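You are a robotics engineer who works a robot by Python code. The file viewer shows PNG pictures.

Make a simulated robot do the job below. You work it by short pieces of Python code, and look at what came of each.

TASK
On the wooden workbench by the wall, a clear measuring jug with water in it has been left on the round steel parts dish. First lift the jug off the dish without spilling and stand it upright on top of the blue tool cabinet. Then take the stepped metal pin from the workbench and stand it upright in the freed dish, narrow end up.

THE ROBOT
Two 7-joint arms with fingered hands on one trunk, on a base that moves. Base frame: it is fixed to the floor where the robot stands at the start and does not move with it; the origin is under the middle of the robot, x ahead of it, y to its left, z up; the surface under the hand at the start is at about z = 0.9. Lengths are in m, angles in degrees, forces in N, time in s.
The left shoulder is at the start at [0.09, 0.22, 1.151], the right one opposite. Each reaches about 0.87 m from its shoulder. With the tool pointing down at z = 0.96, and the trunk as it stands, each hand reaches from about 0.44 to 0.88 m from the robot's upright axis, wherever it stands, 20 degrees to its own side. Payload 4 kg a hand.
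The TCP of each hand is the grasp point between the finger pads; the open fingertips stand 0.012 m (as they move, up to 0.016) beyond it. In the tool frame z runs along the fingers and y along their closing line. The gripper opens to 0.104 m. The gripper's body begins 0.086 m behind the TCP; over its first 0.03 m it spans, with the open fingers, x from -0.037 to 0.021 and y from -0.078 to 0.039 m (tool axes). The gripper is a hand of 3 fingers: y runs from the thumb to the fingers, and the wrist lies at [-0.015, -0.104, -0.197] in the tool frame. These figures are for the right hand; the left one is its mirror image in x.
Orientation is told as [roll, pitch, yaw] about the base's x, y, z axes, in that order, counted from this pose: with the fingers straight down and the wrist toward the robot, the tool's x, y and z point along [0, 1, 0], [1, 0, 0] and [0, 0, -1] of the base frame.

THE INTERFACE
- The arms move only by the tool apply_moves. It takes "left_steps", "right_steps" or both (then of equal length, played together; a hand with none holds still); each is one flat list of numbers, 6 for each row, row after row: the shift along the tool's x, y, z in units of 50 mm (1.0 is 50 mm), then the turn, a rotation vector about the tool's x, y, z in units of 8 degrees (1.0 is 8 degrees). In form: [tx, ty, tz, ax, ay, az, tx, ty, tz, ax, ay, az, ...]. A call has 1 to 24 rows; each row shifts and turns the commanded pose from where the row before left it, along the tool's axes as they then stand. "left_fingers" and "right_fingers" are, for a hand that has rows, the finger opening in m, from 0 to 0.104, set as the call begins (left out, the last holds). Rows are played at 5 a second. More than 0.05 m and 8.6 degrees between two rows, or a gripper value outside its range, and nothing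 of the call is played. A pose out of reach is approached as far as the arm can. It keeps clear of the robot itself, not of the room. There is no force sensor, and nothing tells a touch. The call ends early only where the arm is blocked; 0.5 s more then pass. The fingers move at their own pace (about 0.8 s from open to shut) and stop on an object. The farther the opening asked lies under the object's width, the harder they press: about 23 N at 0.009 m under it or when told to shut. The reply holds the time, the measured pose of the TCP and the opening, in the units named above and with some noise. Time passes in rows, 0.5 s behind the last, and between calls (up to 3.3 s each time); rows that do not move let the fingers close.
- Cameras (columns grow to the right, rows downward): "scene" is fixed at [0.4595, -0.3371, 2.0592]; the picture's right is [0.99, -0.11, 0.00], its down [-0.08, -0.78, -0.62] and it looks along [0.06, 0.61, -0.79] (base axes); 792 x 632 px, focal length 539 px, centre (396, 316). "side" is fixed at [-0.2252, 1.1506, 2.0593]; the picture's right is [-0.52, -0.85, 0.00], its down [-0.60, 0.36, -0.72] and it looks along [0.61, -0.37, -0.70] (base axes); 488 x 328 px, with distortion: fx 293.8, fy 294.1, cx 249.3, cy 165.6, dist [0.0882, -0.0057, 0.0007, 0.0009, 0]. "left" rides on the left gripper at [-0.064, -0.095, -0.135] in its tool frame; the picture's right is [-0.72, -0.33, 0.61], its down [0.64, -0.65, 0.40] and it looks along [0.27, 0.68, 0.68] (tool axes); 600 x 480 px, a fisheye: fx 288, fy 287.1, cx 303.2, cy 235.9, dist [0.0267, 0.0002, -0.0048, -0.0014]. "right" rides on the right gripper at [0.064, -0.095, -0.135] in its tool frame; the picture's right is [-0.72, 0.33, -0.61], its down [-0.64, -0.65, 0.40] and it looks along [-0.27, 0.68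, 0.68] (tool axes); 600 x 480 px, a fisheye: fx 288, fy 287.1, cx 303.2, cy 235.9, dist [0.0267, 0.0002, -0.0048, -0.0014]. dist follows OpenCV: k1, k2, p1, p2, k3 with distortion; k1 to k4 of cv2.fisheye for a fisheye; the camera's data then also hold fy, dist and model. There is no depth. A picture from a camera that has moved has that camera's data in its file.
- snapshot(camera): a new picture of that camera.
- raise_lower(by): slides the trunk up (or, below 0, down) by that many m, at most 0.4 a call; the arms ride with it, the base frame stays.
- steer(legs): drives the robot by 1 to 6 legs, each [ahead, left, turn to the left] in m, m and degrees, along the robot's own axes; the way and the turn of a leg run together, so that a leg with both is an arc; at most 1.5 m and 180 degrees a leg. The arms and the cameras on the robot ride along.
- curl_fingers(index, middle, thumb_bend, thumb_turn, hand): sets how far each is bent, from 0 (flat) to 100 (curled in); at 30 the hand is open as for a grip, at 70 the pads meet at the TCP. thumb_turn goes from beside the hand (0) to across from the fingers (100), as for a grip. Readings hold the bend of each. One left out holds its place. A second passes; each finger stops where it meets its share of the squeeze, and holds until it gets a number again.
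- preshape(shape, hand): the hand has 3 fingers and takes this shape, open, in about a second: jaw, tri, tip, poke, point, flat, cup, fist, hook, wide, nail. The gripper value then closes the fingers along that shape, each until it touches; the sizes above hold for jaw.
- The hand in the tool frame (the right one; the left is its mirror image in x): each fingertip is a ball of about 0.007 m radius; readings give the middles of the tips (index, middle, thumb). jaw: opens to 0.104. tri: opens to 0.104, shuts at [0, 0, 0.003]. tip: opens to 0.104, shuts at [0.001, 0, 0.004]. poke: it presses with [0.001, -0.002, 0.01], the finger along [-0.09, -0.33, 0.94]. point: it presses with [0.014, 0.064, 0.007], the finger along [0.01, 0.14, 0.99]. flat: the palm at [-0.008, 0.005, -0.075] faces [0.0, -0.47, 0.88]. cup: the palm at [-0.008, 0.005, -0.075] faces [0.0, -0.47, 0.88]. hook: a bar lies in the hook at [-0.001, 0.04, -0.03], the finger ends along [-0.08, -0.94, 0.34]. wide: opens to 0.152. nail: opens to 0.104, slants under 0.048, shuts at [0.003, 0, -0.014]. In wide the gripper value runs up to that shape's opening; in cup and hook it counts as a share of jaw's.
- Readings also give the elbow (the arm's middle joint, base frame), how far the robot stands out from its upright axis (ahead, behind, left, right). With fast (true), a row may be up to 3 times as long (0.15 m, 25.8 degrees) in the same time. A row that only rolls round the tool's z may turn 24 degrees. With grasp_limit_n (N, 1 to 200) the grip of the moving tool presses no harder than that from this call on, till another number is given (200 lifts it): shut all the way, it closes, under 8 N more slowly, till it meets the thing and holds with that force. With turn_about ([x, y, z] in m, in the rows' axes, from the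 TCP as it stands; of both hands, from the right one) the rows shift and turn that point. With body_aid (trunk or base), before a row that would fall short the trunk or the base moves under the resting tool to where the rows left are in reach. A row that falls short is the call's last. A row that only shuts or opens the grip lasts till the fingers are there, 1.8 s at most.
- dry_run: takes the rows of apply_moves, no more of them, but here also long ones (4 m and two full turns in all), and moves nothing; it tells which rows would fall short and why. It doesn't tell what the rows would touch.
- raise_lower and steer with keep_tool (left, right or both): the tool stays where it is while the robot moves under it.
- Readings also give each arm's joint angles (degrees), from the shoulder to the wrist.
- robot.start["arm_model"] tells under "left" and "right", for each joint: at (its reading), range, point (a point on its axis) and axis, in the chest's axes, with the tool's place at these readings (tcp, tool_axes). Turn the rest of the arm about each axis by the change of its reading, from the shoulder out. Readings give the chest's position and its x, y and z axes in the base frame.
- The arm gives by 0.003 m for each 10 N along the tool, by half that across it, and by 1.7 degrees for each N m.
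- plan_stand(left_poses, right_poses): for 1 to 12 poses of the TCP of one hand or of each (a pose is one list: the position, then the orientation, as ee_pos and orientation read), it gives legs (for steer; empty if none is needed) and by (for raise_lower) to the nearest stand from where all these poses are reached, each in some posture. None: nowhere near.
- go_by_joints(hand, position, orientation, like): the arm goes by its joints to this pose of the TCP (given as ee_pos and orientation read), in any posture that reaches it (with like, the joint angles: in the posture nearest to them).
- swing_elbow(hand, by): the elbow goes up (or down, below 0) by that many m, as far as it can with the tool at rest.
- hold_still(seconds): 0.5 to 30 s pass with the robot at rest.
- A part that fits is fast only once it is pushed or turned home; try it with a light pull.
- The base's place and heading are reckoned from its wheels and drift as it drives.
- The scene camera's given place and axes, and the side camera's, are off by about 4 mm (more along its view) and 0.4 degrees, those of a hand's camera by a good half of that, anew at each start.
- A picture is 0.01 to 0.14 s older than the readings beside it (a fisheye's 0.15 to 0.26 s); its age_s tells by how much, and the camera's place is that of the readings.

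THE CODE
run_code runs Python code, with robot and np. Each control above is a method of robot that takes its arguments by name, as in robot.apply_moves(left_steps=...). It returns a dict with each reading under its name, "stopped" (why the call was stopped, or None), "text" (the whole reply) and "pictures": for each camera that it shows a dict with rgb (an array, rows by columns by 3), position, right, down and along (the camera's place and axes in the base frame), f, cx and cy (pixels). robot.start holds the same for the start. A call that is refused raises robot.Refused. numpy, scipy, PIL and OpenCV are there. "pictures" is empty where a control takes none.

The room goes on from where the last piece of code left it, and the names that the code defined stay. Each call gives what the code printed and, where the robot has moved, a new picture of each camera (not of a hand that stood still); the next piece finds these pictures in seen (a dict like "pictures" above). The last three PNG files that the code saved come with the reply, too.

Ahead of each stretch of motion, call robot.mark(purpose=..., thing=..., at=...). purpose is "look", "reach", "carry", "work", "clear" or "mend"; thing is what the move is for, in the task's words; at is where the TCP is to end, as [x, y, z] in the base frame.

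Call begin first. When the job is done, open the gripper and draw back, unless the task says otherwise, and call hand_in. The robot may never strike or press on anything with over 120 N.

Request:
begin()

```text
The code runs in /workdir/runs/start0.
time_s: 0.0
left_ee_pos: [0.4611, 0.2196, 1.2398]
left_orientation: [0.0, 0.1, 0.0]
left_grip_width: 0.1037
left_shape: jaw
left_bend: [30.0, 30.0, 30.0, 97.0]
left_fingertips: [[-0.0064, 0.0577, 0.0029], [0.0114, 0.0598, 0.0045], [-0.0002, -0.0596, 0.0018]]
left_joint angles: [80.5, 71.2, -20.3, 116.2, 86.8, -115.3, 57.4]
left_elbow: [0.2908, 0.465, 1.2211]
right_ee_pos: [0.5129, -0.2008, 1.1459]
right_orientation: [-0.1, 0.1, 0.0]
right_grip_width: 0.1035
right_shape: jaw
right_bend: [30.0, 30.0, 30.0, 97.0]
right_fingertips: [[0.0058, 0.0581, 0.0035], [-0.011, 0.0589, 0.004], [0.0002, -0.0593, 0.0019]]
right_joint angles: [64.3, 57.5, -16.3, 119.5, 67.3, -115.3, 54.1]
right_elbow: [0.3276, -0.4381, 1.1252]
trunk travel left (down, up): [-0.55, 0.39]
robot x, y, heading: [0.0004, -0.0023, -0.2]
stands out: [0.589, 0.306, 0.542, 0.517]
chest position: [0.0021, 0.0002, 1.1345]
chest axes: [[1.0, 0.0, -0.0025], [0.0, 1.0, -0.0001], [0.0025, 0.0001, 1.0]]
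at 0 s; pictures: scene, right, left, side
```

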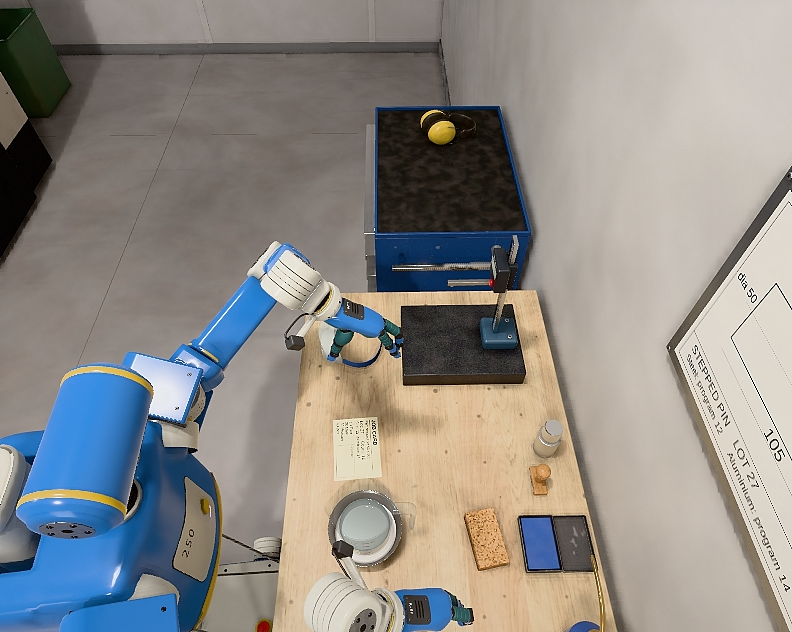

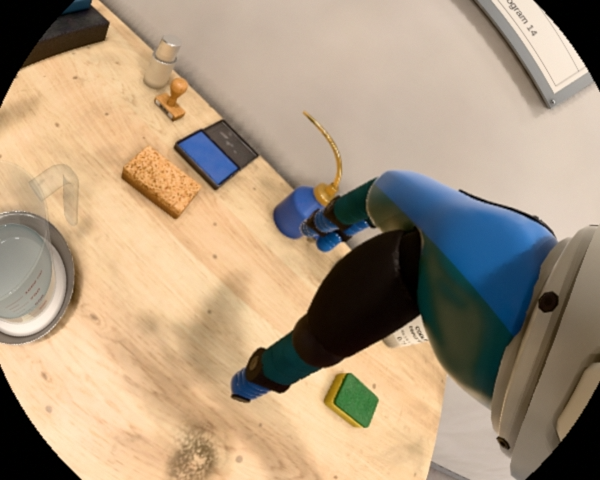

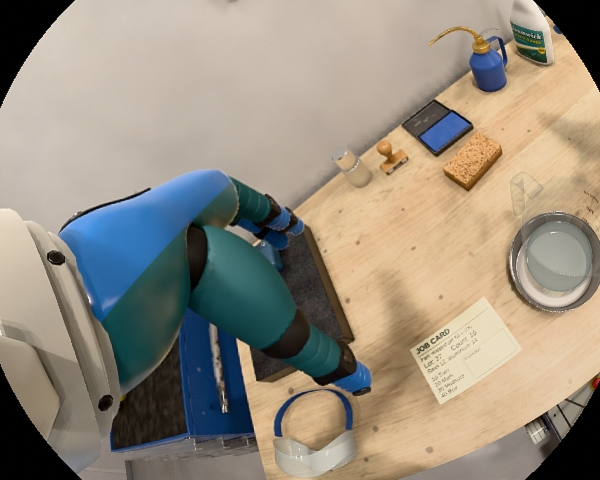

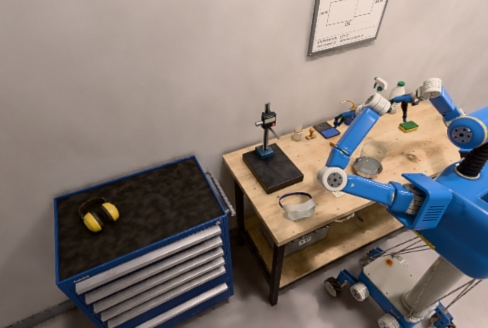

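```python
import numpy as np, cv2, json
from PIL import Image
S=robot.start
print(S.keys())
for k,p in S['pictures'].items():
    print(k,{a:(b if a!='rgb' else b.shape) for a,b in p.items()})
print(S['arm_model'])
def crop(p,x0,y0,x1,y1,s,name):
    im=Image.fromarray(p['rgb'][y0:y1,x0:x1]).resize(((x1-x0)*s,(y1-y0)*s),Image.BICUBIC); im.save(name)
P0=S['pictures']
crop(P0['scene'],300,460,460,600,7,'a.png')
crop(P0['scene'],490,390,610,510,8,'b.png')
crop(P0['left'],470,150,600,330,6,'c.png')
```

```text
dict_keys(['stopped', 'text', 'time_s', 'left_ee_pos', 'left_orientation', 'left_grip_width', 'left_shape', 'left_bend', 'left_fingertips', 'left_joint angles', 'left_elbow', 'right_ee_pos', 'right_orientation', 'right_grip_width', 'right_shape', 'right_bend', 'right_fingertips', 'right_joint angles', 'right_elbow', 'trunk travel left (down, up)', 'robot x, y, heading', 'stands out', 'chest position', 'chest axes', 'pictures', 'arm_model'])
scene {'position': array([ 0.4595, -0.3371,  2.0592]), 'right': array([ 0.9944, -0.1053,  0.    ]), 'down': array([-0.083 , -0.7838, -0.6154]), 'along': array([ 0.0648,  0.612 , -0.7882]), 'f': 538.8, 'cx': 396.0, 'cy': 316.0, 'age_s': 0.062, 'rgb': (632, 792, 3)}
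right {'position': array([ 0.418 , -0.1351,  1.2802]), 'right': array([ 0.3256, -0.7206,  0.6121]), 'down': array([-0.654 , -0.6392, -0.4047]), 'along': array([ 0.6828, -0.2686, -0.6794]), 'f': 288.0, 'cx': 303.2, 'cy': 235.9, 'fy': 287.1, 'dist': array([ 0.0267,  0.0002, -0.0048, -0.0014]), 'model': 'fisheye', 'age_s': 0.179, 'rgb': (480, 600, 3)}
left {'position': array([0.366 , 0.1561, 1.3749]), 'right': array([-0.3281, -0.7192, -0.6125]), 'down': array([-0.6536,  0.6409, -0.4026]), 'along': array([ 0.682 ,  0.2682, -0.6804]), 'f': 288.0, 'cx': 303.2, 'cy': 235.9, 'fy': 287.1, 'dist': array([ 0.0267,  0.0002, -0.0048, -0.0014]), 'model': 'fisheye', 'age_s': 0.215, 'rgb': (480, 600, 3)}
side {'position': array([-0.2252,  1.1506,  2.0593]), 'right': array([-0.5203, -0.854 ,  0.    ]), 'down': array([-0.5952,  0.3627, -0.7171]), 'along': array([ 0.6124, -0.3731, -0.697 ]), 'f': 293.8, 'cx': 249.3, 'cy': 165.6, 'fy': 294.1, 'dist': array([ 0.0882, -0.0057,  0.0007,  0.0009,  0.    ]), 'model': 'radial', 'age_s': 0.098, 'rgb': (328, 488, 3)}
{'left': {'at': [80.49, 71.15, -20.34, 116.17, 86.84, -115.28, 57.39], 'range': [[-66.0, 170.0], [-23.0, 147.0], [-147.0, 147.0], [2.0, 144.0], [-164.0, 164.0], [-115.0, 115.0], [-172.0, 172.0]], 'point': [[0.0672, 0.1549, 0.0011], [0.0876, 0.2198, 0.0176], [0.1432, 0.2967, 0.0318], [0.286, 0.4625, 0.0882], [0.3207, 0.4001, 0.1675], [0.3491, 0.2343, 0.3056], [0.3823, 0.2343, 0.2618]], 'axis': [[0.0007, -0.9553, -0.2956], [0.1629, -0.2916, 0.9426], [-0.5798, -0.8013, -0.1476], [0.6919, -0.3885, -0.6086], [-0.1305, 0.7617, -0.6347], [-0.6709, -0.5391, -0.5091], [-0.6043, -0.0003, 0.7968]], 'slides': [False, False, False, False, False, False, False], 'tcp': [0.4541, 0.2193, 0.1087], 'tool_axes': [[-0.0004, 1.0, 0.0001], [1.0, 0.0004, 0.0031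], [0.0031, 0.0001, -1.0]]}, 'right': {'at': [64.29, 57.47, -16.29, 119.54, 67.29, -115.28, 54.12], 'range': [[-66.0, 170.0], [-23.0, 147.0], [-147.0, 147.0], [2.0, 144.0], [-164.0, 164.0], [-115.0, 115.0], [-172.0, 172.0]], 'point': [[0.0672, -0.1551, 0.001], [0.0858, -0.2217, 0.0122], [0.1518, -0.2904, 0.0004], [0.3232, -0.4375, -0.0066], [0.3665, -0.3747, 0.068], [0.4022, -0.2153, 0.2118], [0.4354, -0.2153, 0.168]], 'axis': [[-0.0007, -0.9554, 0.2954], [-0.4317, -0.2662, -0.8618], [0.6876, -0.7155, -0.1235], [-0.4392, -0.5454, 0.7139], [0.1639, 0.7326, 0.6606], [0.6452, -0.5862, 0.49], [0.6047, -0.0001, -0.7964]], 'slides': [False, False, False, False, False, False, False], 'tcp': [0.5073, -0.2002, 0.0149], 'tool_axes': [[0.0002, 1.0, 0.0001], [1.0, -0.0002, 0.0036], [0.0036, 0.0001, -1.0]]}}
at 0 s; pictures: a.png, b.png, c.png
```

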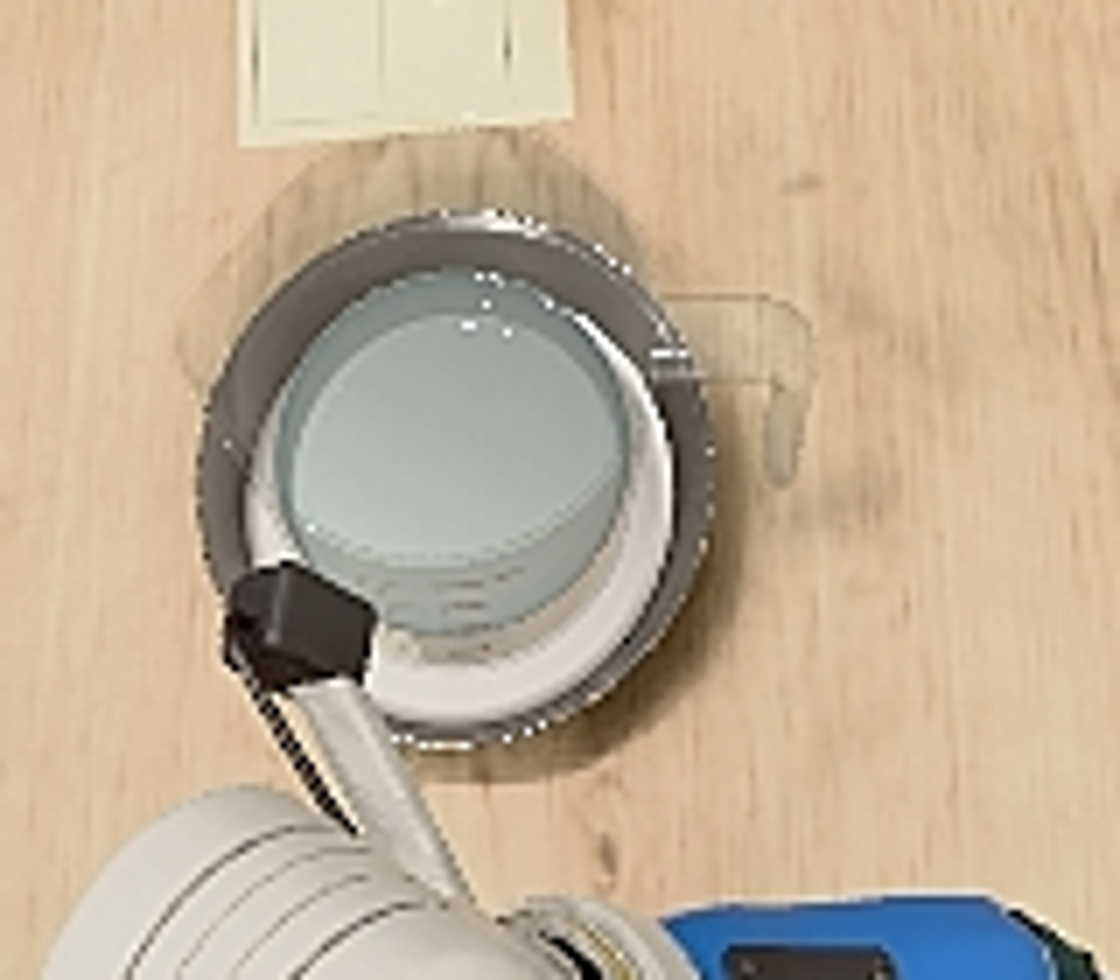

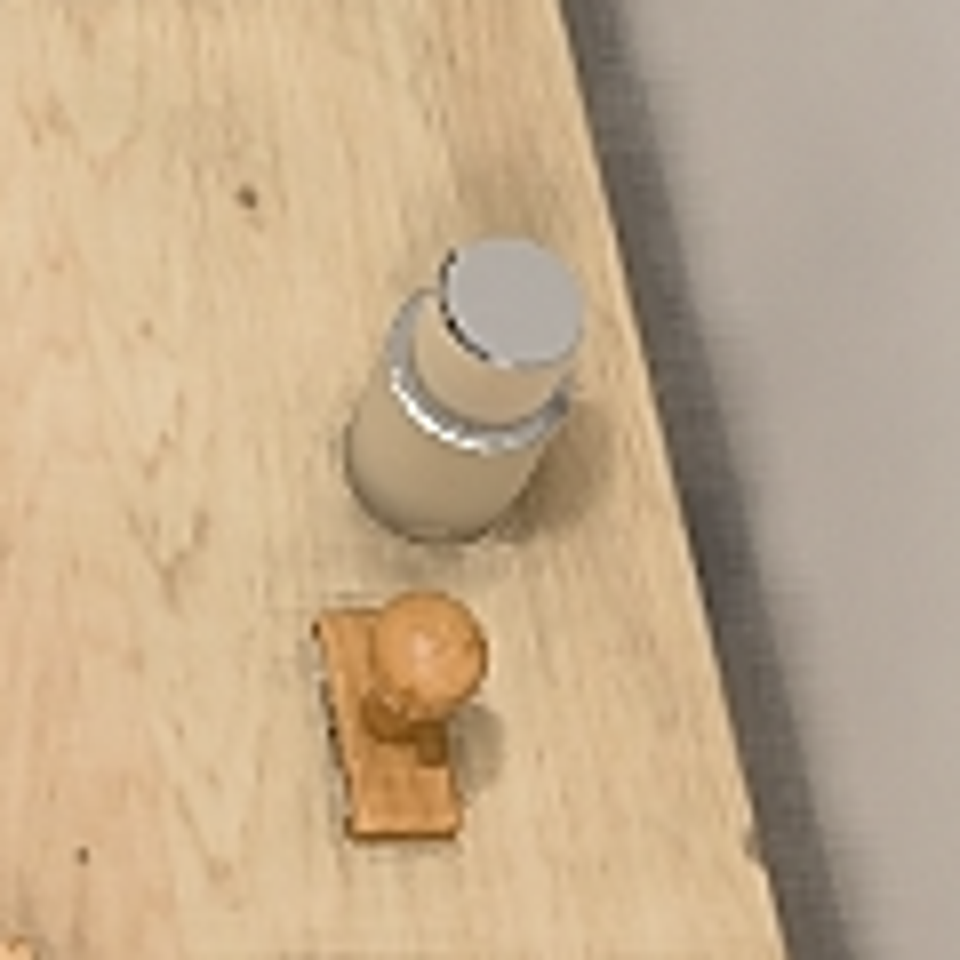

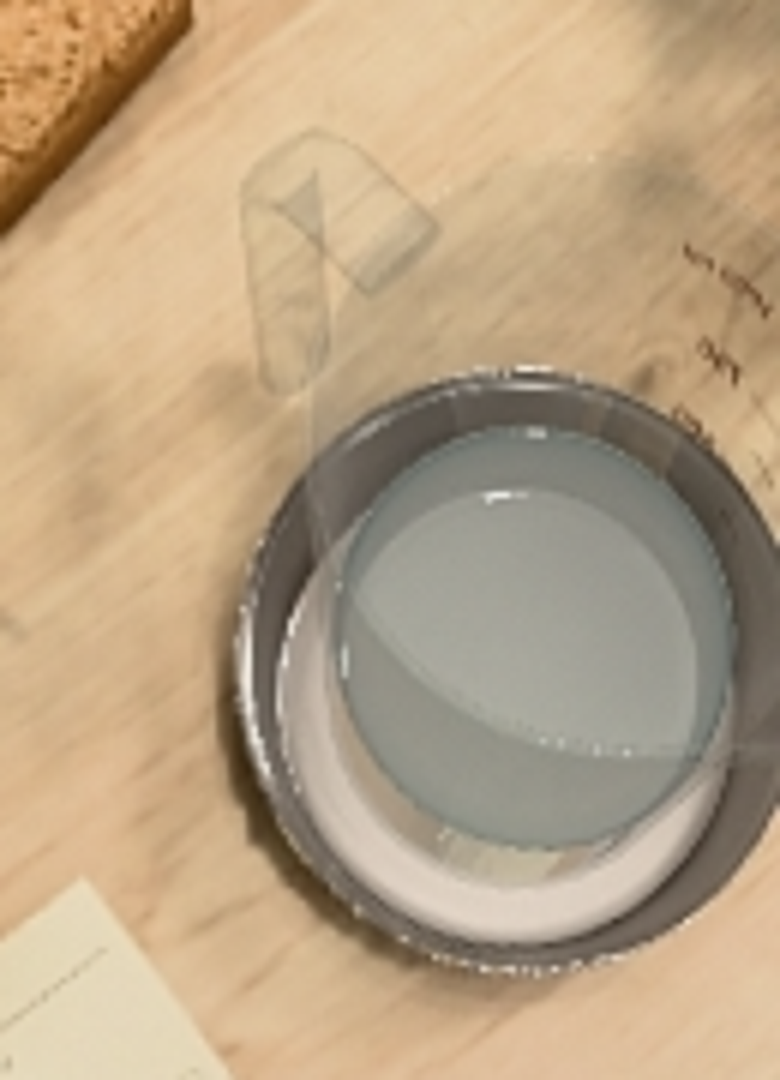

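```python
def ray(p,u,v):
    fx=p['f']; fy=p.get('fy',fx)
    K=np.array([[fx,0,p['cx']],[0,fy,p['cy']],[0,0,1.]])
    pt=np.array([[[u,v]]],float)
    m=p.get('model')
    if m=='fisheye':
        x=(u-p['cx'])/fx; y=(v-p['cy'])/fy; td=np.hypot(x,y); k=p['dist']; t=td
        for _ in range(20):
            f=t*(1+k[0]*t**2+k[1]*t**4+k[2]*t**6+k[3]*t**8)-td
            df=1+3*k[0]*t**2+5*k[1]*t**4+7*k[2]*t**6+9*k[3]*t**8
            t-=f/df
        d=np.array([np.sin(t)*x/max(td,1e-9),np.sin(t)*y/max(td,1e-9),np.cos(t)])
    elif m=='radial':
        q=cv2.undistortPoints(pt,K,np.array(p['dist'],float))[0,0]; d=np.array([q[0],q[1],1.])
    else:
        d=np.array([(u-p['cx'])/fx,(v-p['cy'])/fy,1.])
    w=d[0]*np.array(p['right'])+d[1]*np.array(p['down'])+d[2]*np.array(p['along'])
    return np.array(p['position'],float),w/np.linalg.norm(w)
def proj(p,X):
    X=np.atleast_2d(np.array(X,float))-np.array(p['position'])
    c=np.stack([X@np.array(p['right']),X@np.array(p['down']),X@np.array(p['along'])],1)
    fx=p['f']; fy=p.get('fy',fx); m=p.get('model')
    if m=='fisheye':
        r=np.hypot(c[:,0],c[:,1]); t=np.arctan2(r,c[:,2]); k=p['dist']
        td=t*(1+k[0]*t**2+k[1]*t**4+k[2]*t**6+k[3]*t**8)
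        x=td*c[:,0]/np.maximum(r,1e-9); y=td*c[:,1]/np.maximum(r,1e-9)
    else:
        x=c[:,0]/c[:,2]; y=c[:,1]/c[:,2]
        if m=='radial':
            k=p['dist']; r2=x*x+y*y; rad=1+k[0]*r2+k[1]*r2**2+k[4]*r2**3
            x,y=x*rad+2*k[2]*x*y+k[3]*(r2+2*x*x), y*rad+k[2]*(r2+2*y*y)+2*k[3]*x*y
    return np.stack([fx*x+p['cx'],fy*y+p['cy']],1)
def onz(p,u,v,z):
    o,d=ray(p,u,v); return o+d*(z-o[2])/d[2]
def tri(obs):
    A=np.zeros((3,3)); b=np.zeros(3); rs=[]
    for p,u,v in obs:
        o,d=ray(p,u,v); M=np.eye(3)-np.outer(d,d); A+=M; b+=M@o; rs.append((o,d))
    X=np.linalg.solve(A,b)
    return X,[round(float(np.linalg.norm(np.cross(X-o,d))),4) for o,d in rs]
crop(P0['right'],0,130,130,360,5,'a.png')
crop(P0['side'],280,90,440,230,7,'b.png')
crop(P0['scene'],350,90,560,310,5,'c.png')
```

```text
at 0 s; pictures: a.png, b.png, c.png
```

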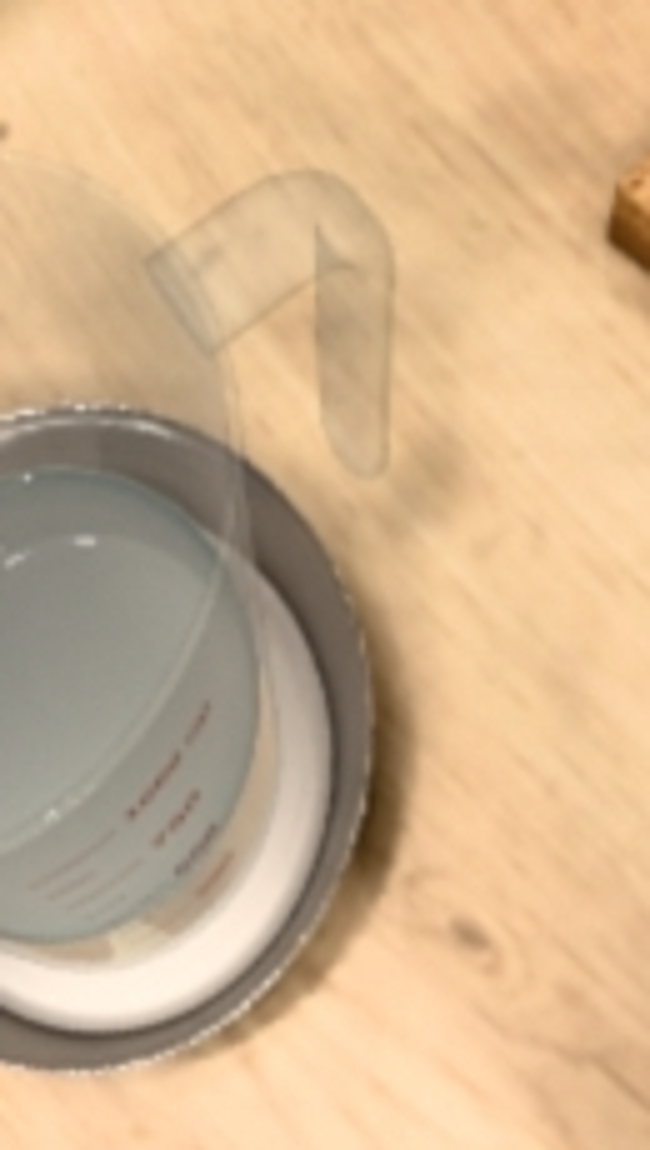

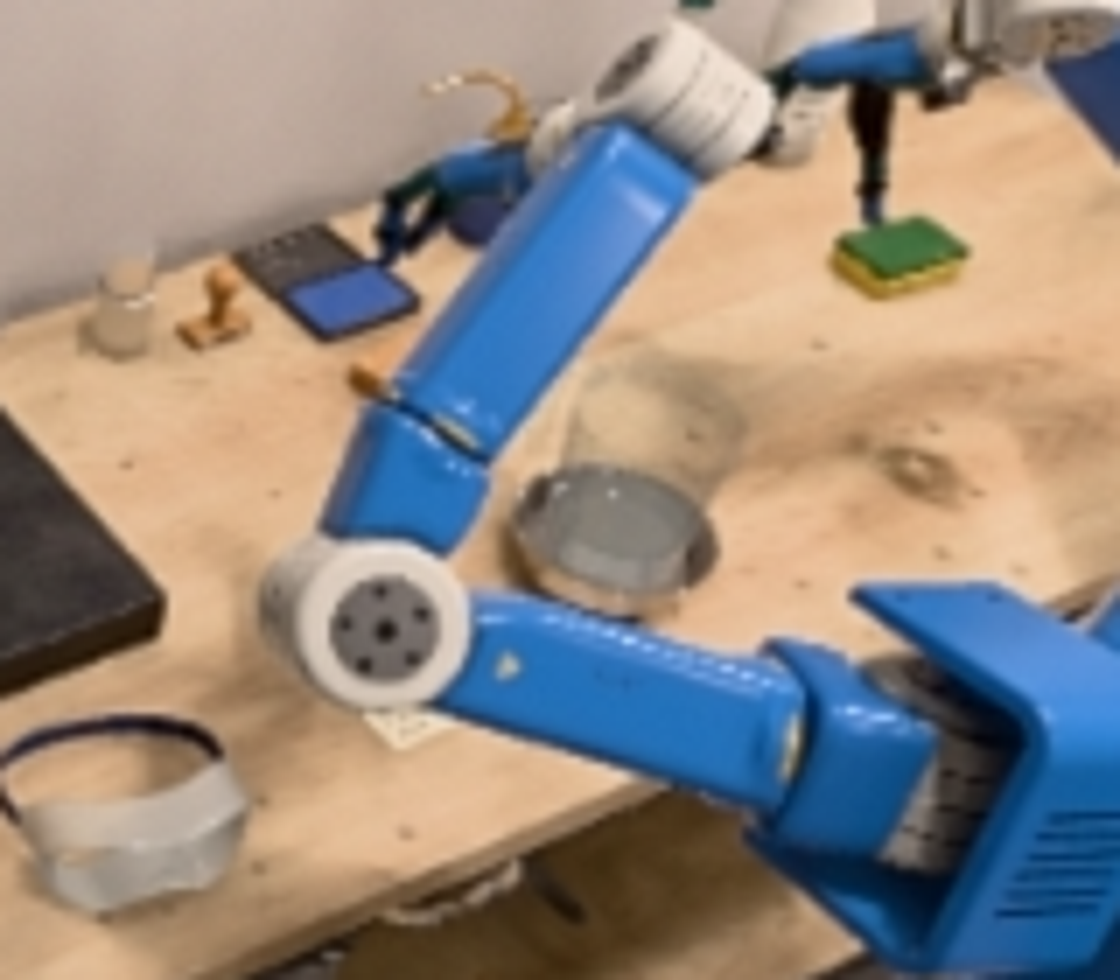

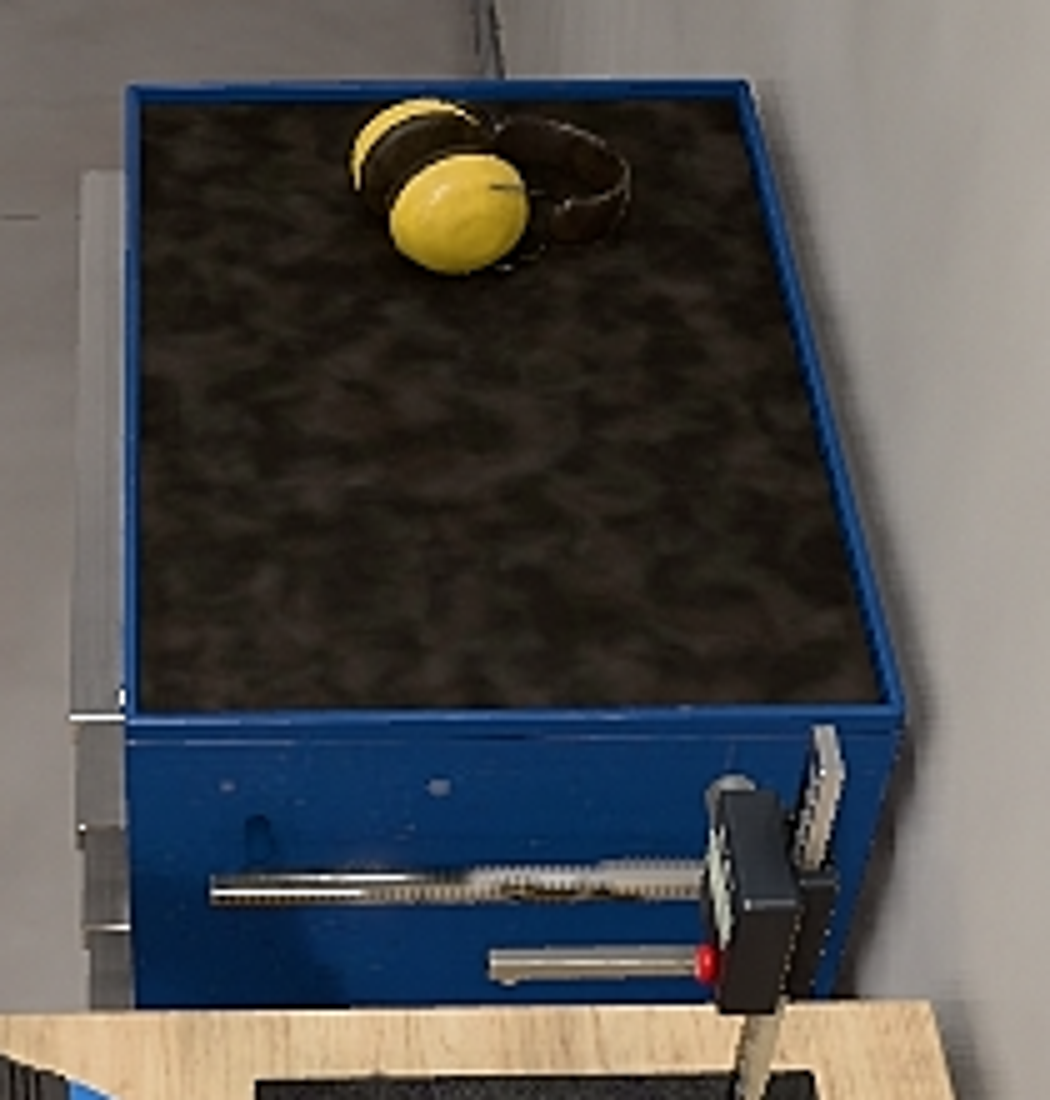

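```python
sc,L,Rr,sd=P0['scene'],P0['left'],P0['right'],P0['side']
print('card',tri([(sc,382,477),(L,484,296.5)]))
print('card',tri([(sc,334.5,481),(L,521,347)]))
print('card',tri([(sc,333,419),(L,441,404)]))
print('card',tri([(sc,376.5,416.5),(L,410,350)]))
for a,b in [((375.5,107),(57,283)),((499.5,106.5),(55,198)),((530.5,232),(194,155)),((375.5,233.5),(228,213))]:
    print('cab',tri([(sc,*a),(sd,*b)]))
crop(sd,40,140,260,328,5,'a.png')
crop(L,310,130,420,210,9,'b.png')
crop(Rr,120,20,220,130,9,'c.png')
```

```text
card (array([0.47638768, 0.11768407, 0.89736509]), [0.0, 0.0])
card (array([0.37358481, 0.11847175, 0.90149768]), [0.002, 0.002])
card (array([0.37414541, 0.26254196, 0.91423296]), [0.0003, 0.0003])
card (array([0.47700943, 0.26426803, 0.90371565]), [0.0006, 0.0006])
cab (array([0.57617278, 1.48910933, 0.96761609]), [0.0011, 0.0011])
cab (array([1.03293279, 1.45258205, 0.96044897]), [0.0033, 0.0033])
cab (array([0.9734007, 0.7818632, 0.9626216]), [0.0025, 0.0025])
cab (array([0.5193335 , 0.81276009, 0.97289486]), [0.0027, 0.0027])
at 0 s; pictures: a.png, b.png, c.png
```

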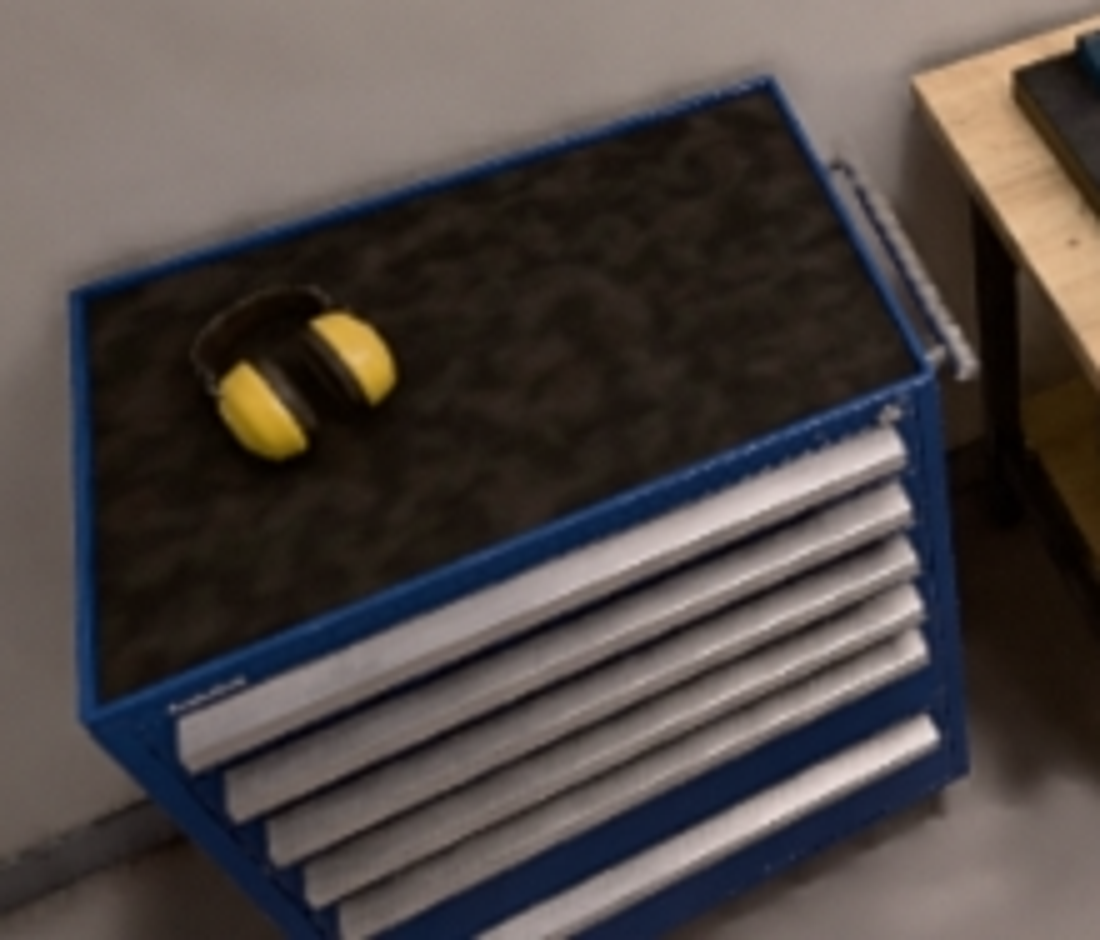

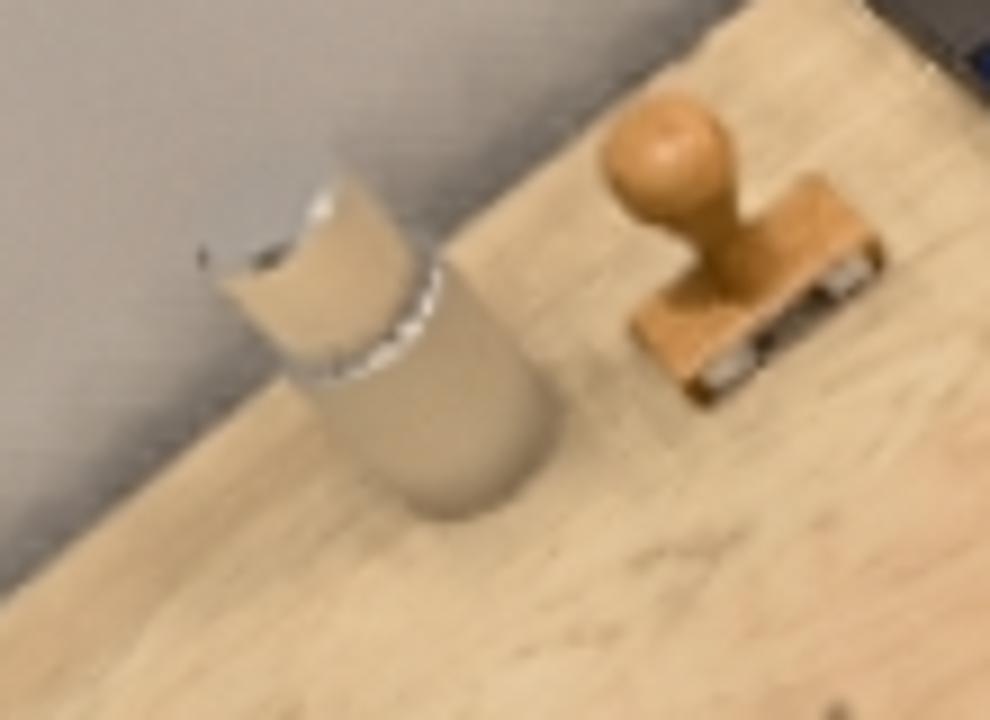

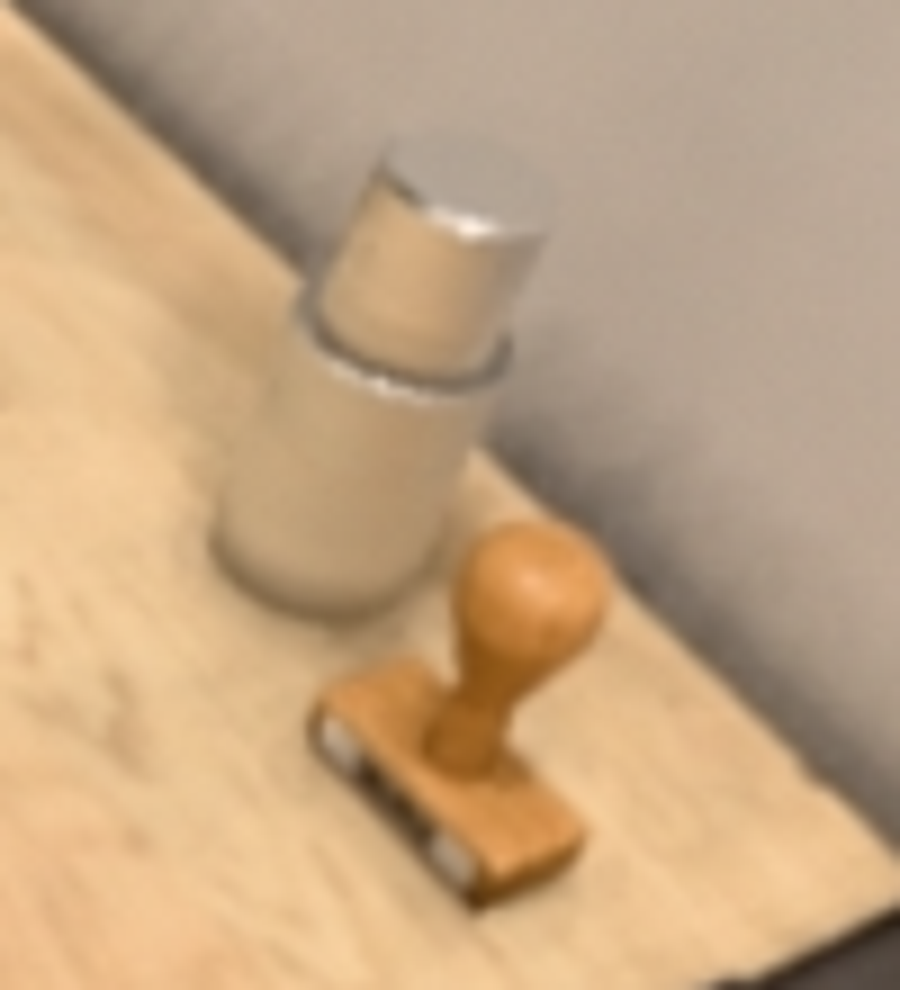

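```python
print('pin top',tri([(sc,554,427.5),(Rr,171.7,40),(L,339.4,152.8)]))
print('stamp knob',tri([(sc,490+428/8,390+650/8),(Rr,120+530/9,20+595/9),(L,310+668/9,130+160/9)]))
print('handle tip',tri([(sc,300+780/7,460+480/7),(Rr,360/5,130+468/5),(L,470+292/6,150+385/6)]))
def enh(p,x0,y0,x1,y1,s,name,cl=4):
    im=p['rgb'][y0:y1,x0:x1]
    im=cv2.resize(im,None,fx=s,fy=s,interpolation=cv2.INTER_CUBIC)
    lab=cv2.cvtColor(im,cv2.COLOR_RGB2LAB).astype(np.float32)
    b=lab[...,2]; b=np.clip((b-np.percentile(b,25))/(np.percentile(b,99)-np.percentile(b,25)),0,1)*255
    Image.fromarray(b.astype(np.uint8)).save(name)
enh(sc,300,460,460,600,7,'a.png')
enh(L,470,150,600,330,6,'b.png')
enh(sd,340,130,400,190,14,'c.png')
```

```text
pin top (array([0.84876857, 0.1475039 , 1.00433619]), [0.0025, 0.0034, 0.001])
stamp knob (array([0.81402811, 0.07062365, 0.96206782]), [0.0021, 0.0032, 0.0013])
handle tip (array([ 0.52476723, -0.00652594,  0.93808512]), [0.0045, 0.0047, 0.0023])
at 0 s; pictures: a.png, b.png, c.png
```

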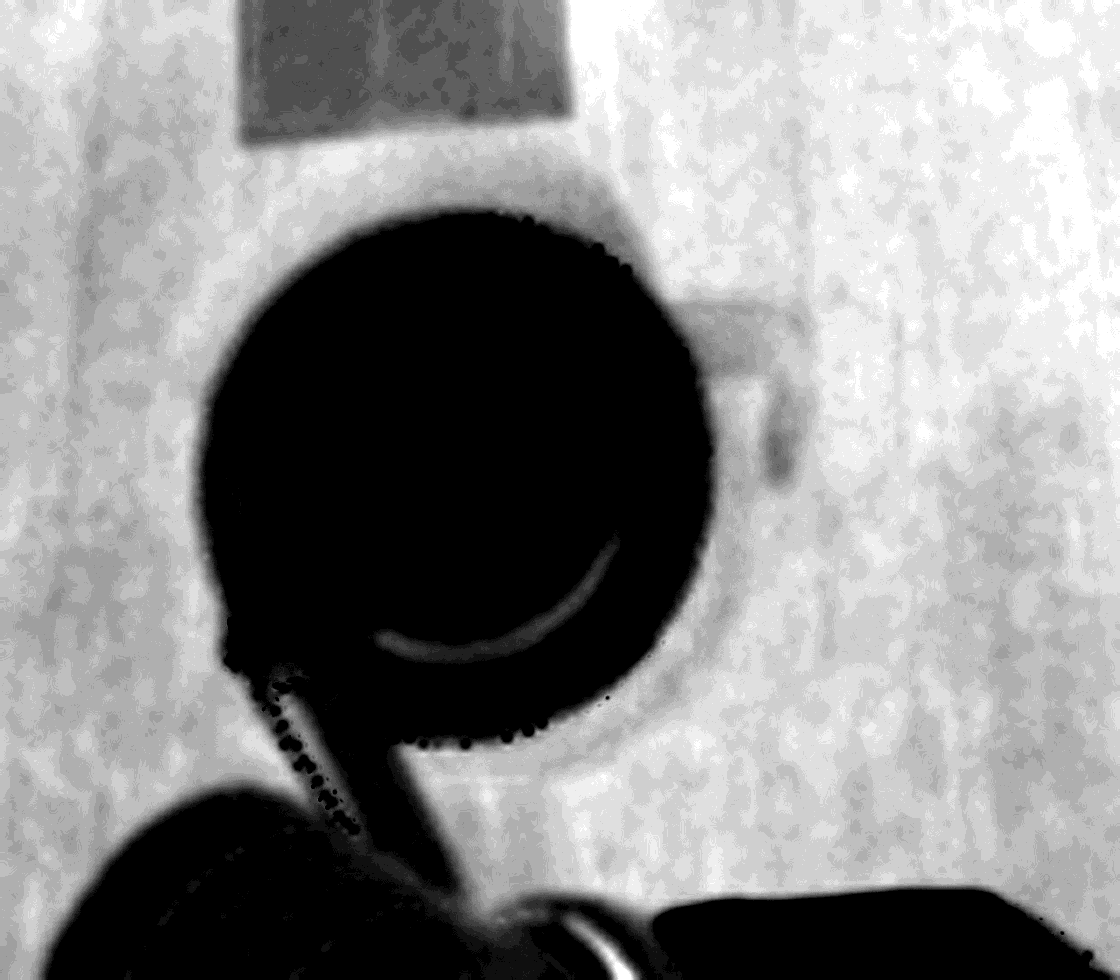

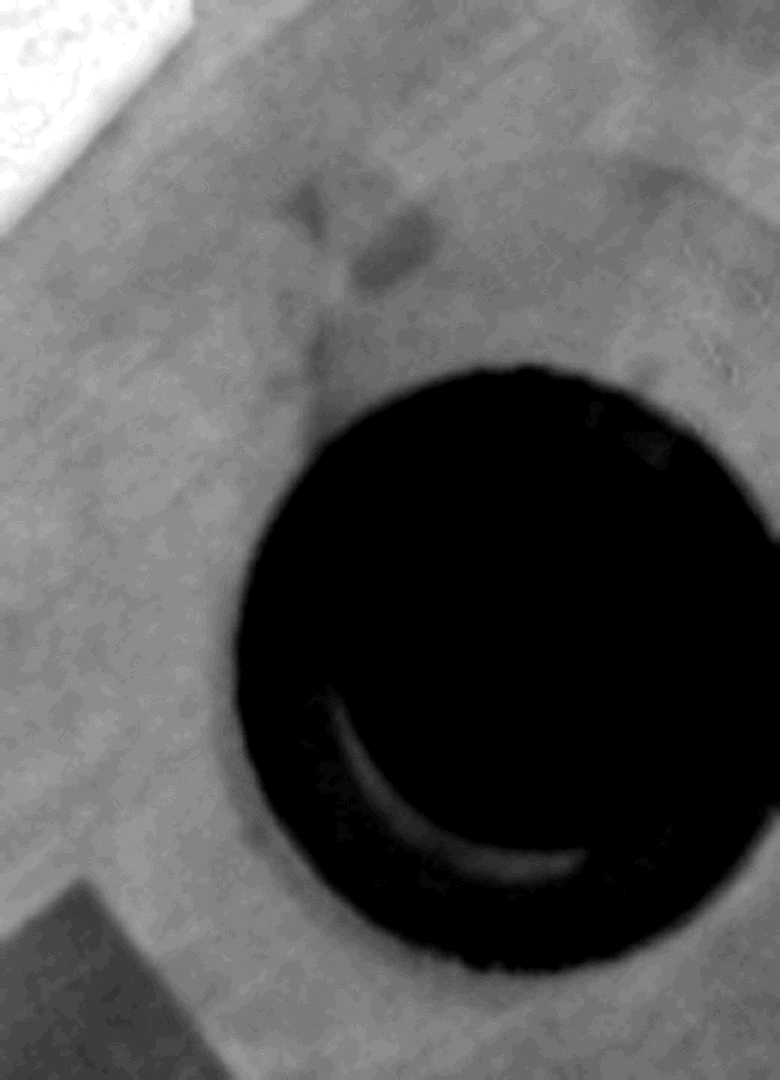

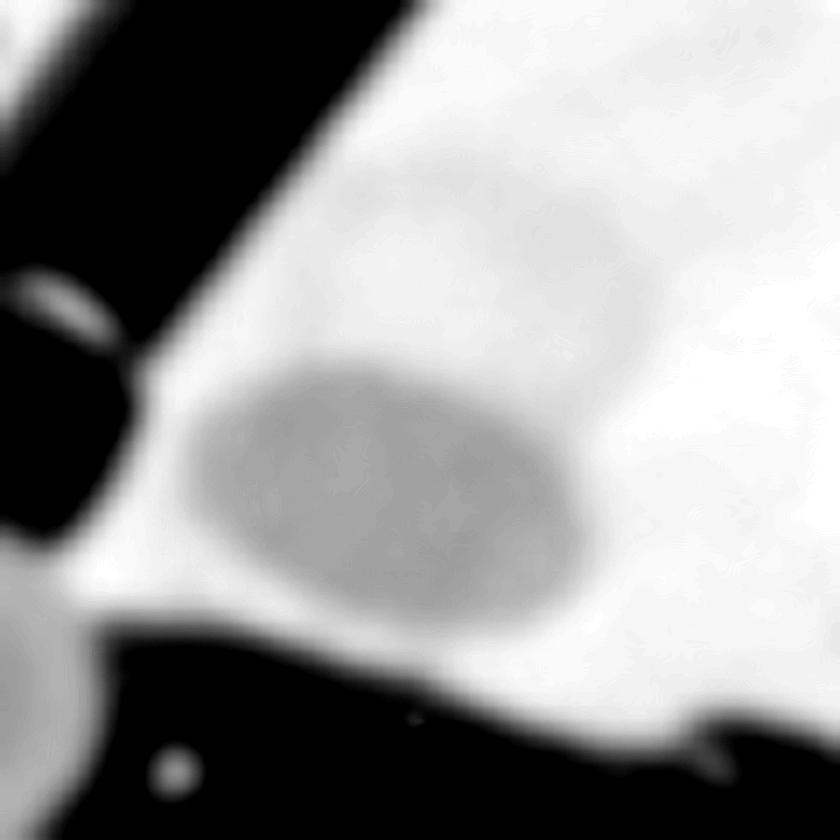

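```python
from scipy.optimize import least_squares
def cv(x0,y0,s,pts): return [(x0+a/s-0.5,y0+b/s-0.5) for a,b in pts]
def fitc(obs,x0,fixz=None):
    def res(q):
        z=q[2] if fixz is None else fixz
        r=[]
        for p,pts in obs:
            for u,v in pts:
                X=onz(p,u,v,z); r.append(np.hypot(X[0]-q[0],X[1]-q[1])-q[3])
        if fixz is not None: r.append(q[2]-fixz)
        return r
    s=least_squares(res,x0); return np.round(s.x,4),np.round(np.std(s.fun),4)
a=lambda pts:(sc,cv(300,460,7,pts)); b=lambda pts:(L,cv(470,150,6,pts)); c=lambda pts:(Rr,cv(0,130,5,pts))
dish=[a([(197,490),(460,210),(714,460),(470,748),(280,278),(630,270),(660,650)]),b([(237,660),(520,368),(530,975),(320,445),(700,425),(300,865),(700,915)]),c([(60,405),(240,465),(372,720),(300,960),(70,1072)])]
rim=[a([(440,130),(310,165),(590,180),(655,330),(420,568),(570,510)]),b([(570,153),(700,185),(430,195),(308,450),(360,600),(480,715),(620,753)]),c([(0,155),(100,185),(200,290),(243,480),(215,600),(130,740),(50,815)])]
wat=[a([(275,450),(450,268),(630,440),(450,635)]),b([(335,620),(535,425),(737,640),(540,850)]),c([(40,465),(200,525),(258,670),(200,850),(50,943)])]
bas=[a([(460,662),(560,625),(645,490)]),b([(520,885),(330,690),(410,835),(630,845)]),c([(280,740),(100,968),(220,900)])]
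flo=[a([(245,500),(460,312),(672,490),(460,722)]),b([(278,700),(510,490),(510,942),(700,660)]),c([(70,535),(332,760),(100,1030),(250,930)])]
for n,o in [('dish',dish),('rim',rim),('water',wat),('base',bas),('floor',flo)]:
    print(n,fitc(o,[.43,0,.95,.06]),' hands only',fitc(o[1:],[.43,0,.95,.06]))
print('spout',onz(sc,300+177/7,460+340/7,1.04))
print('handle root',tri([(sc,*cv(300,460,7,[(660,296)])[0]),(L,*cv(470,150,6,[(370,297)])[0]),(Rr,*cv(0,130,5,[(147,262)])[0])]))
print('handle root',tri([(sc,*cv(300,460,7,[(660,380)])[0]),(L,*cv(470,150,6,[(438,232)])[0]),(Rr,*cv(0,130,5,[(210,352)])[0])]))
print('bench edge',[np.round(onz(sc,u,v,.9),3) for u,v in [(276,630),(290,470),(304,340),(310,293),(537,290),(617,630)]])
print('plate',[np.round(onz(sc,u,v,.9),3) for u,v in [(403,385),(524,383)]])
print('gauge top',tri([(sc,515,236),(sd,267,103)]))
```

```text
dish (array([0.4315, 0.0025, 0.9449, 0.0747]), np.float64(0.0022))  hands only (array([0.4303, 0.0035, 0.9486, 0.0741]), np.float64(0.0021))
rim (array([0.4317, 0.0024, 1.0606, 0.0574]), np.float64(0.0019))  hands only (array([0.4302, 0.0036, 1.0632, 0.0579]), np.float64(0.0013))
water (array([0.4309, 0.0034, 0.9639, 0.0497]), np.float64(0.0017))  hands only (array([0.4299, 0.0043, 0.9663, 0.0495]), np.float64(0.0013))
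base (array([0.4322, 0.003 , 0.9404, 0.052 ]), np.float64(0.0018))  hands only (array([0.4306, 0.0037, 0.9363, 0.0502]), np.float64(0.0012))
floor (array([0.4321, 0.0046, 0.9047, 0.0599]), np.float64(0.0033))  hands only (array([0.4322, 0.0059, 0.9077, 0.0594]), np.float64(0.0027))
spout [0.3630806  0.01237292 1.04      ]
handle root (array([0.48861338, 0.00990329, 1.04905954]), [0.0036, 0.0005, 0.0037])
handle root (array([ 0.48702879, -0.01173892,  1.04839554]), [0.0031, 0.001, 0.0039])
bench edge [array([ 0.252, -0.157,  0.9  ]), array([0.274, 0.154, 0.9  ]), array([0.305, 0.509, 0.9  ]), array([0.322, 0.67 , 0.9  ]), array([0.962, 0.614, 0.9  ]), array([ 0.888, -0.224,  0.9  ])]
plate [array([0.549, 0.345, 0.9  ]), array([0.849, 0.319, 0.9  ])]
gauge top (array([0.7837175 , 0.43952163, 1.28741162]), [0.0046, 0.0046])
at 0 s; pictures: none, as the robot has not moved
```

```python
from scipy.spatial.transform import Rotation as Rot, Slerp
from scipy.interpolate import CubicSpline, PchipInterpolator
R0=np.array([[0,1,0],[1,0,0],[0,0,-1.]]).T
def RM(o): return Rot.from_euler('xyz',o,degrees=True).as_matrix()@R0
def ORI(R): return Rot.from_matrix(R@R0.T).as_euler('xyz',degrees=True)
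def rows_from(p,R,poses):
    out=[]
    for q,Q in poses:
        out+=list(R.T@(np.array(q)-p)/0.05)+list(np.degrees(Rot.from_matrix(R.T@Q).as_rotvec())/8)
        p,R=np.array(q,float),Q
    return [float(x) for x in out]
AM=S['arm_model']
def fk(h,q,ch=None,full=False):
    m=AM[h]; T=np.eye(4); pts=[]
    for i in range(7):
        a=np.array(m['axis'][i]); a=a/np.linalg.norm(a); p=np.array(m['point'][i])
        pts.append(T[:3,:3]@p+T[:3,3])
        Ri=Rot.from_rotvec(a*np.radians(q[i]-m['at'][i])).as_matrix()
        Ti=np.eye(4); Ti[:3,:3]=Ri; Ti[:3,3]=p-Ri@p; T=T@Ti
    P=T[:3,:3]@np.array(m['tcp'])+T[:3,3]; Rm=T[:3,:3]@np.array(m['tool_axes']).T
    if ch is None: ch=(np.array(S['chest position']),np.array(S['chest axes']).T)
    P=ch[0]+ch[1]@P; Rm=ch[1]@Rm
    if full: return P,Rm,[ch[0]+ch[1]@x for x in pts]
    return P,Rm
print(fk('left',S['left_joint angles'],full=True))
print('chest front',onz(sc,218,520,1.1),onz(sc,218,520,1.0),'wheel',onz(sc,278,547,0.06),onz(sd,325,287,0.06),'leg',onz(sd,273,305,0.0))
J=np.array([0.431,0.003])
pl=np.array(S['left_ee_pos']); Rl=RM(S['left_orientation'])
for al in (15,25):
  for yaw in (45,):
    Rg=RM([-(90-al),0,yaw]); pg=np.array([*J,1.005])+0.006*Rg[:,2]
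    pre=pg-0.085*Rg[:,2]
    r=robot.dry_run(left_steps=rows_from(pl,Rl,[(pre+[0,0.03,0.05],Rg),(pre,Rg),(pg,Rg)]))
    print(al,yaw,r['text'])
    print(robot.plan_stand(left_poses=[list(pre)+list(ORI(Rg)),list(pg)+list(ORI(Rg))])['text'])
```

```text
(array([0.45638132, 0.21984057, 1.24238486]), array([[-1.50873676e-03,  1.00000461e+00,  2.12742875e-03],
       [ 9.99998900e-01,  1.50861119e-03,  3.23778227e-04],
       [ 3.21807830e-04,  2.12787499e-03, -1.00000562e+00]]), [array([0.06930275, 0.15510011, 1.13541651]), array([0.08974461, 0.22000071, 1.15186243]), array([0.1453149 , 0.29694295, 1.16595024]), array([0.28809002, 0.46285871, 1.22207352]), array([0.32291624, 0.40047081, 1.30132799]), array([0.35155595, 0.2346807 , 1.43939079]), array([0.38471342, 0.23472718, 1.39555839])])
chest front [ 0.18228023 -0.00832617  1.1       ] [0.15337909 0.02594967 1.        ] wheel [0.10117173 0.231134   0.06      ] [0.2621606 0.2554053 0.06     ] leg [0.36431872 0.60685197 0.        ]
15 45 left hand would fall short: row 1, 2, 3 (row 1: joint 4 at its end (1 is at the shoulder); short by 0.134 m and 50.0 degrees; the last pose is in reach with the trunk moved by 0.05 m; with body_aid the robot looks for a place from which the rows are in reach)
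left fingertips at the last pose, as now bent (base frame): [[0.477, 0.037, 1.01], [0.476, 0.04, 0.993], [0.393, -0.044, 1.004]]
legs: [[-0.075, 0.075, 0.0]]
by: 0.0
25 45 left hand would fall short: row 1, 2, 3 (row 1: joint 4 at its end (1 is at the shoulder); short by 0.121 m and 43.0 degrees; the last pose is in reach with the trunk moved by 0.05 m; with body_aid the robot looks for a place from which the rows are in reach)
left fingertips at the last pose, as now bent (base frame): [[0.478, 0.036, 1.008], [0.474, 0.041, 0.992], [0.393, -0.044, 1.003]]
legs: []
by: 0.2
at 0 s; pictures: scene, side
```

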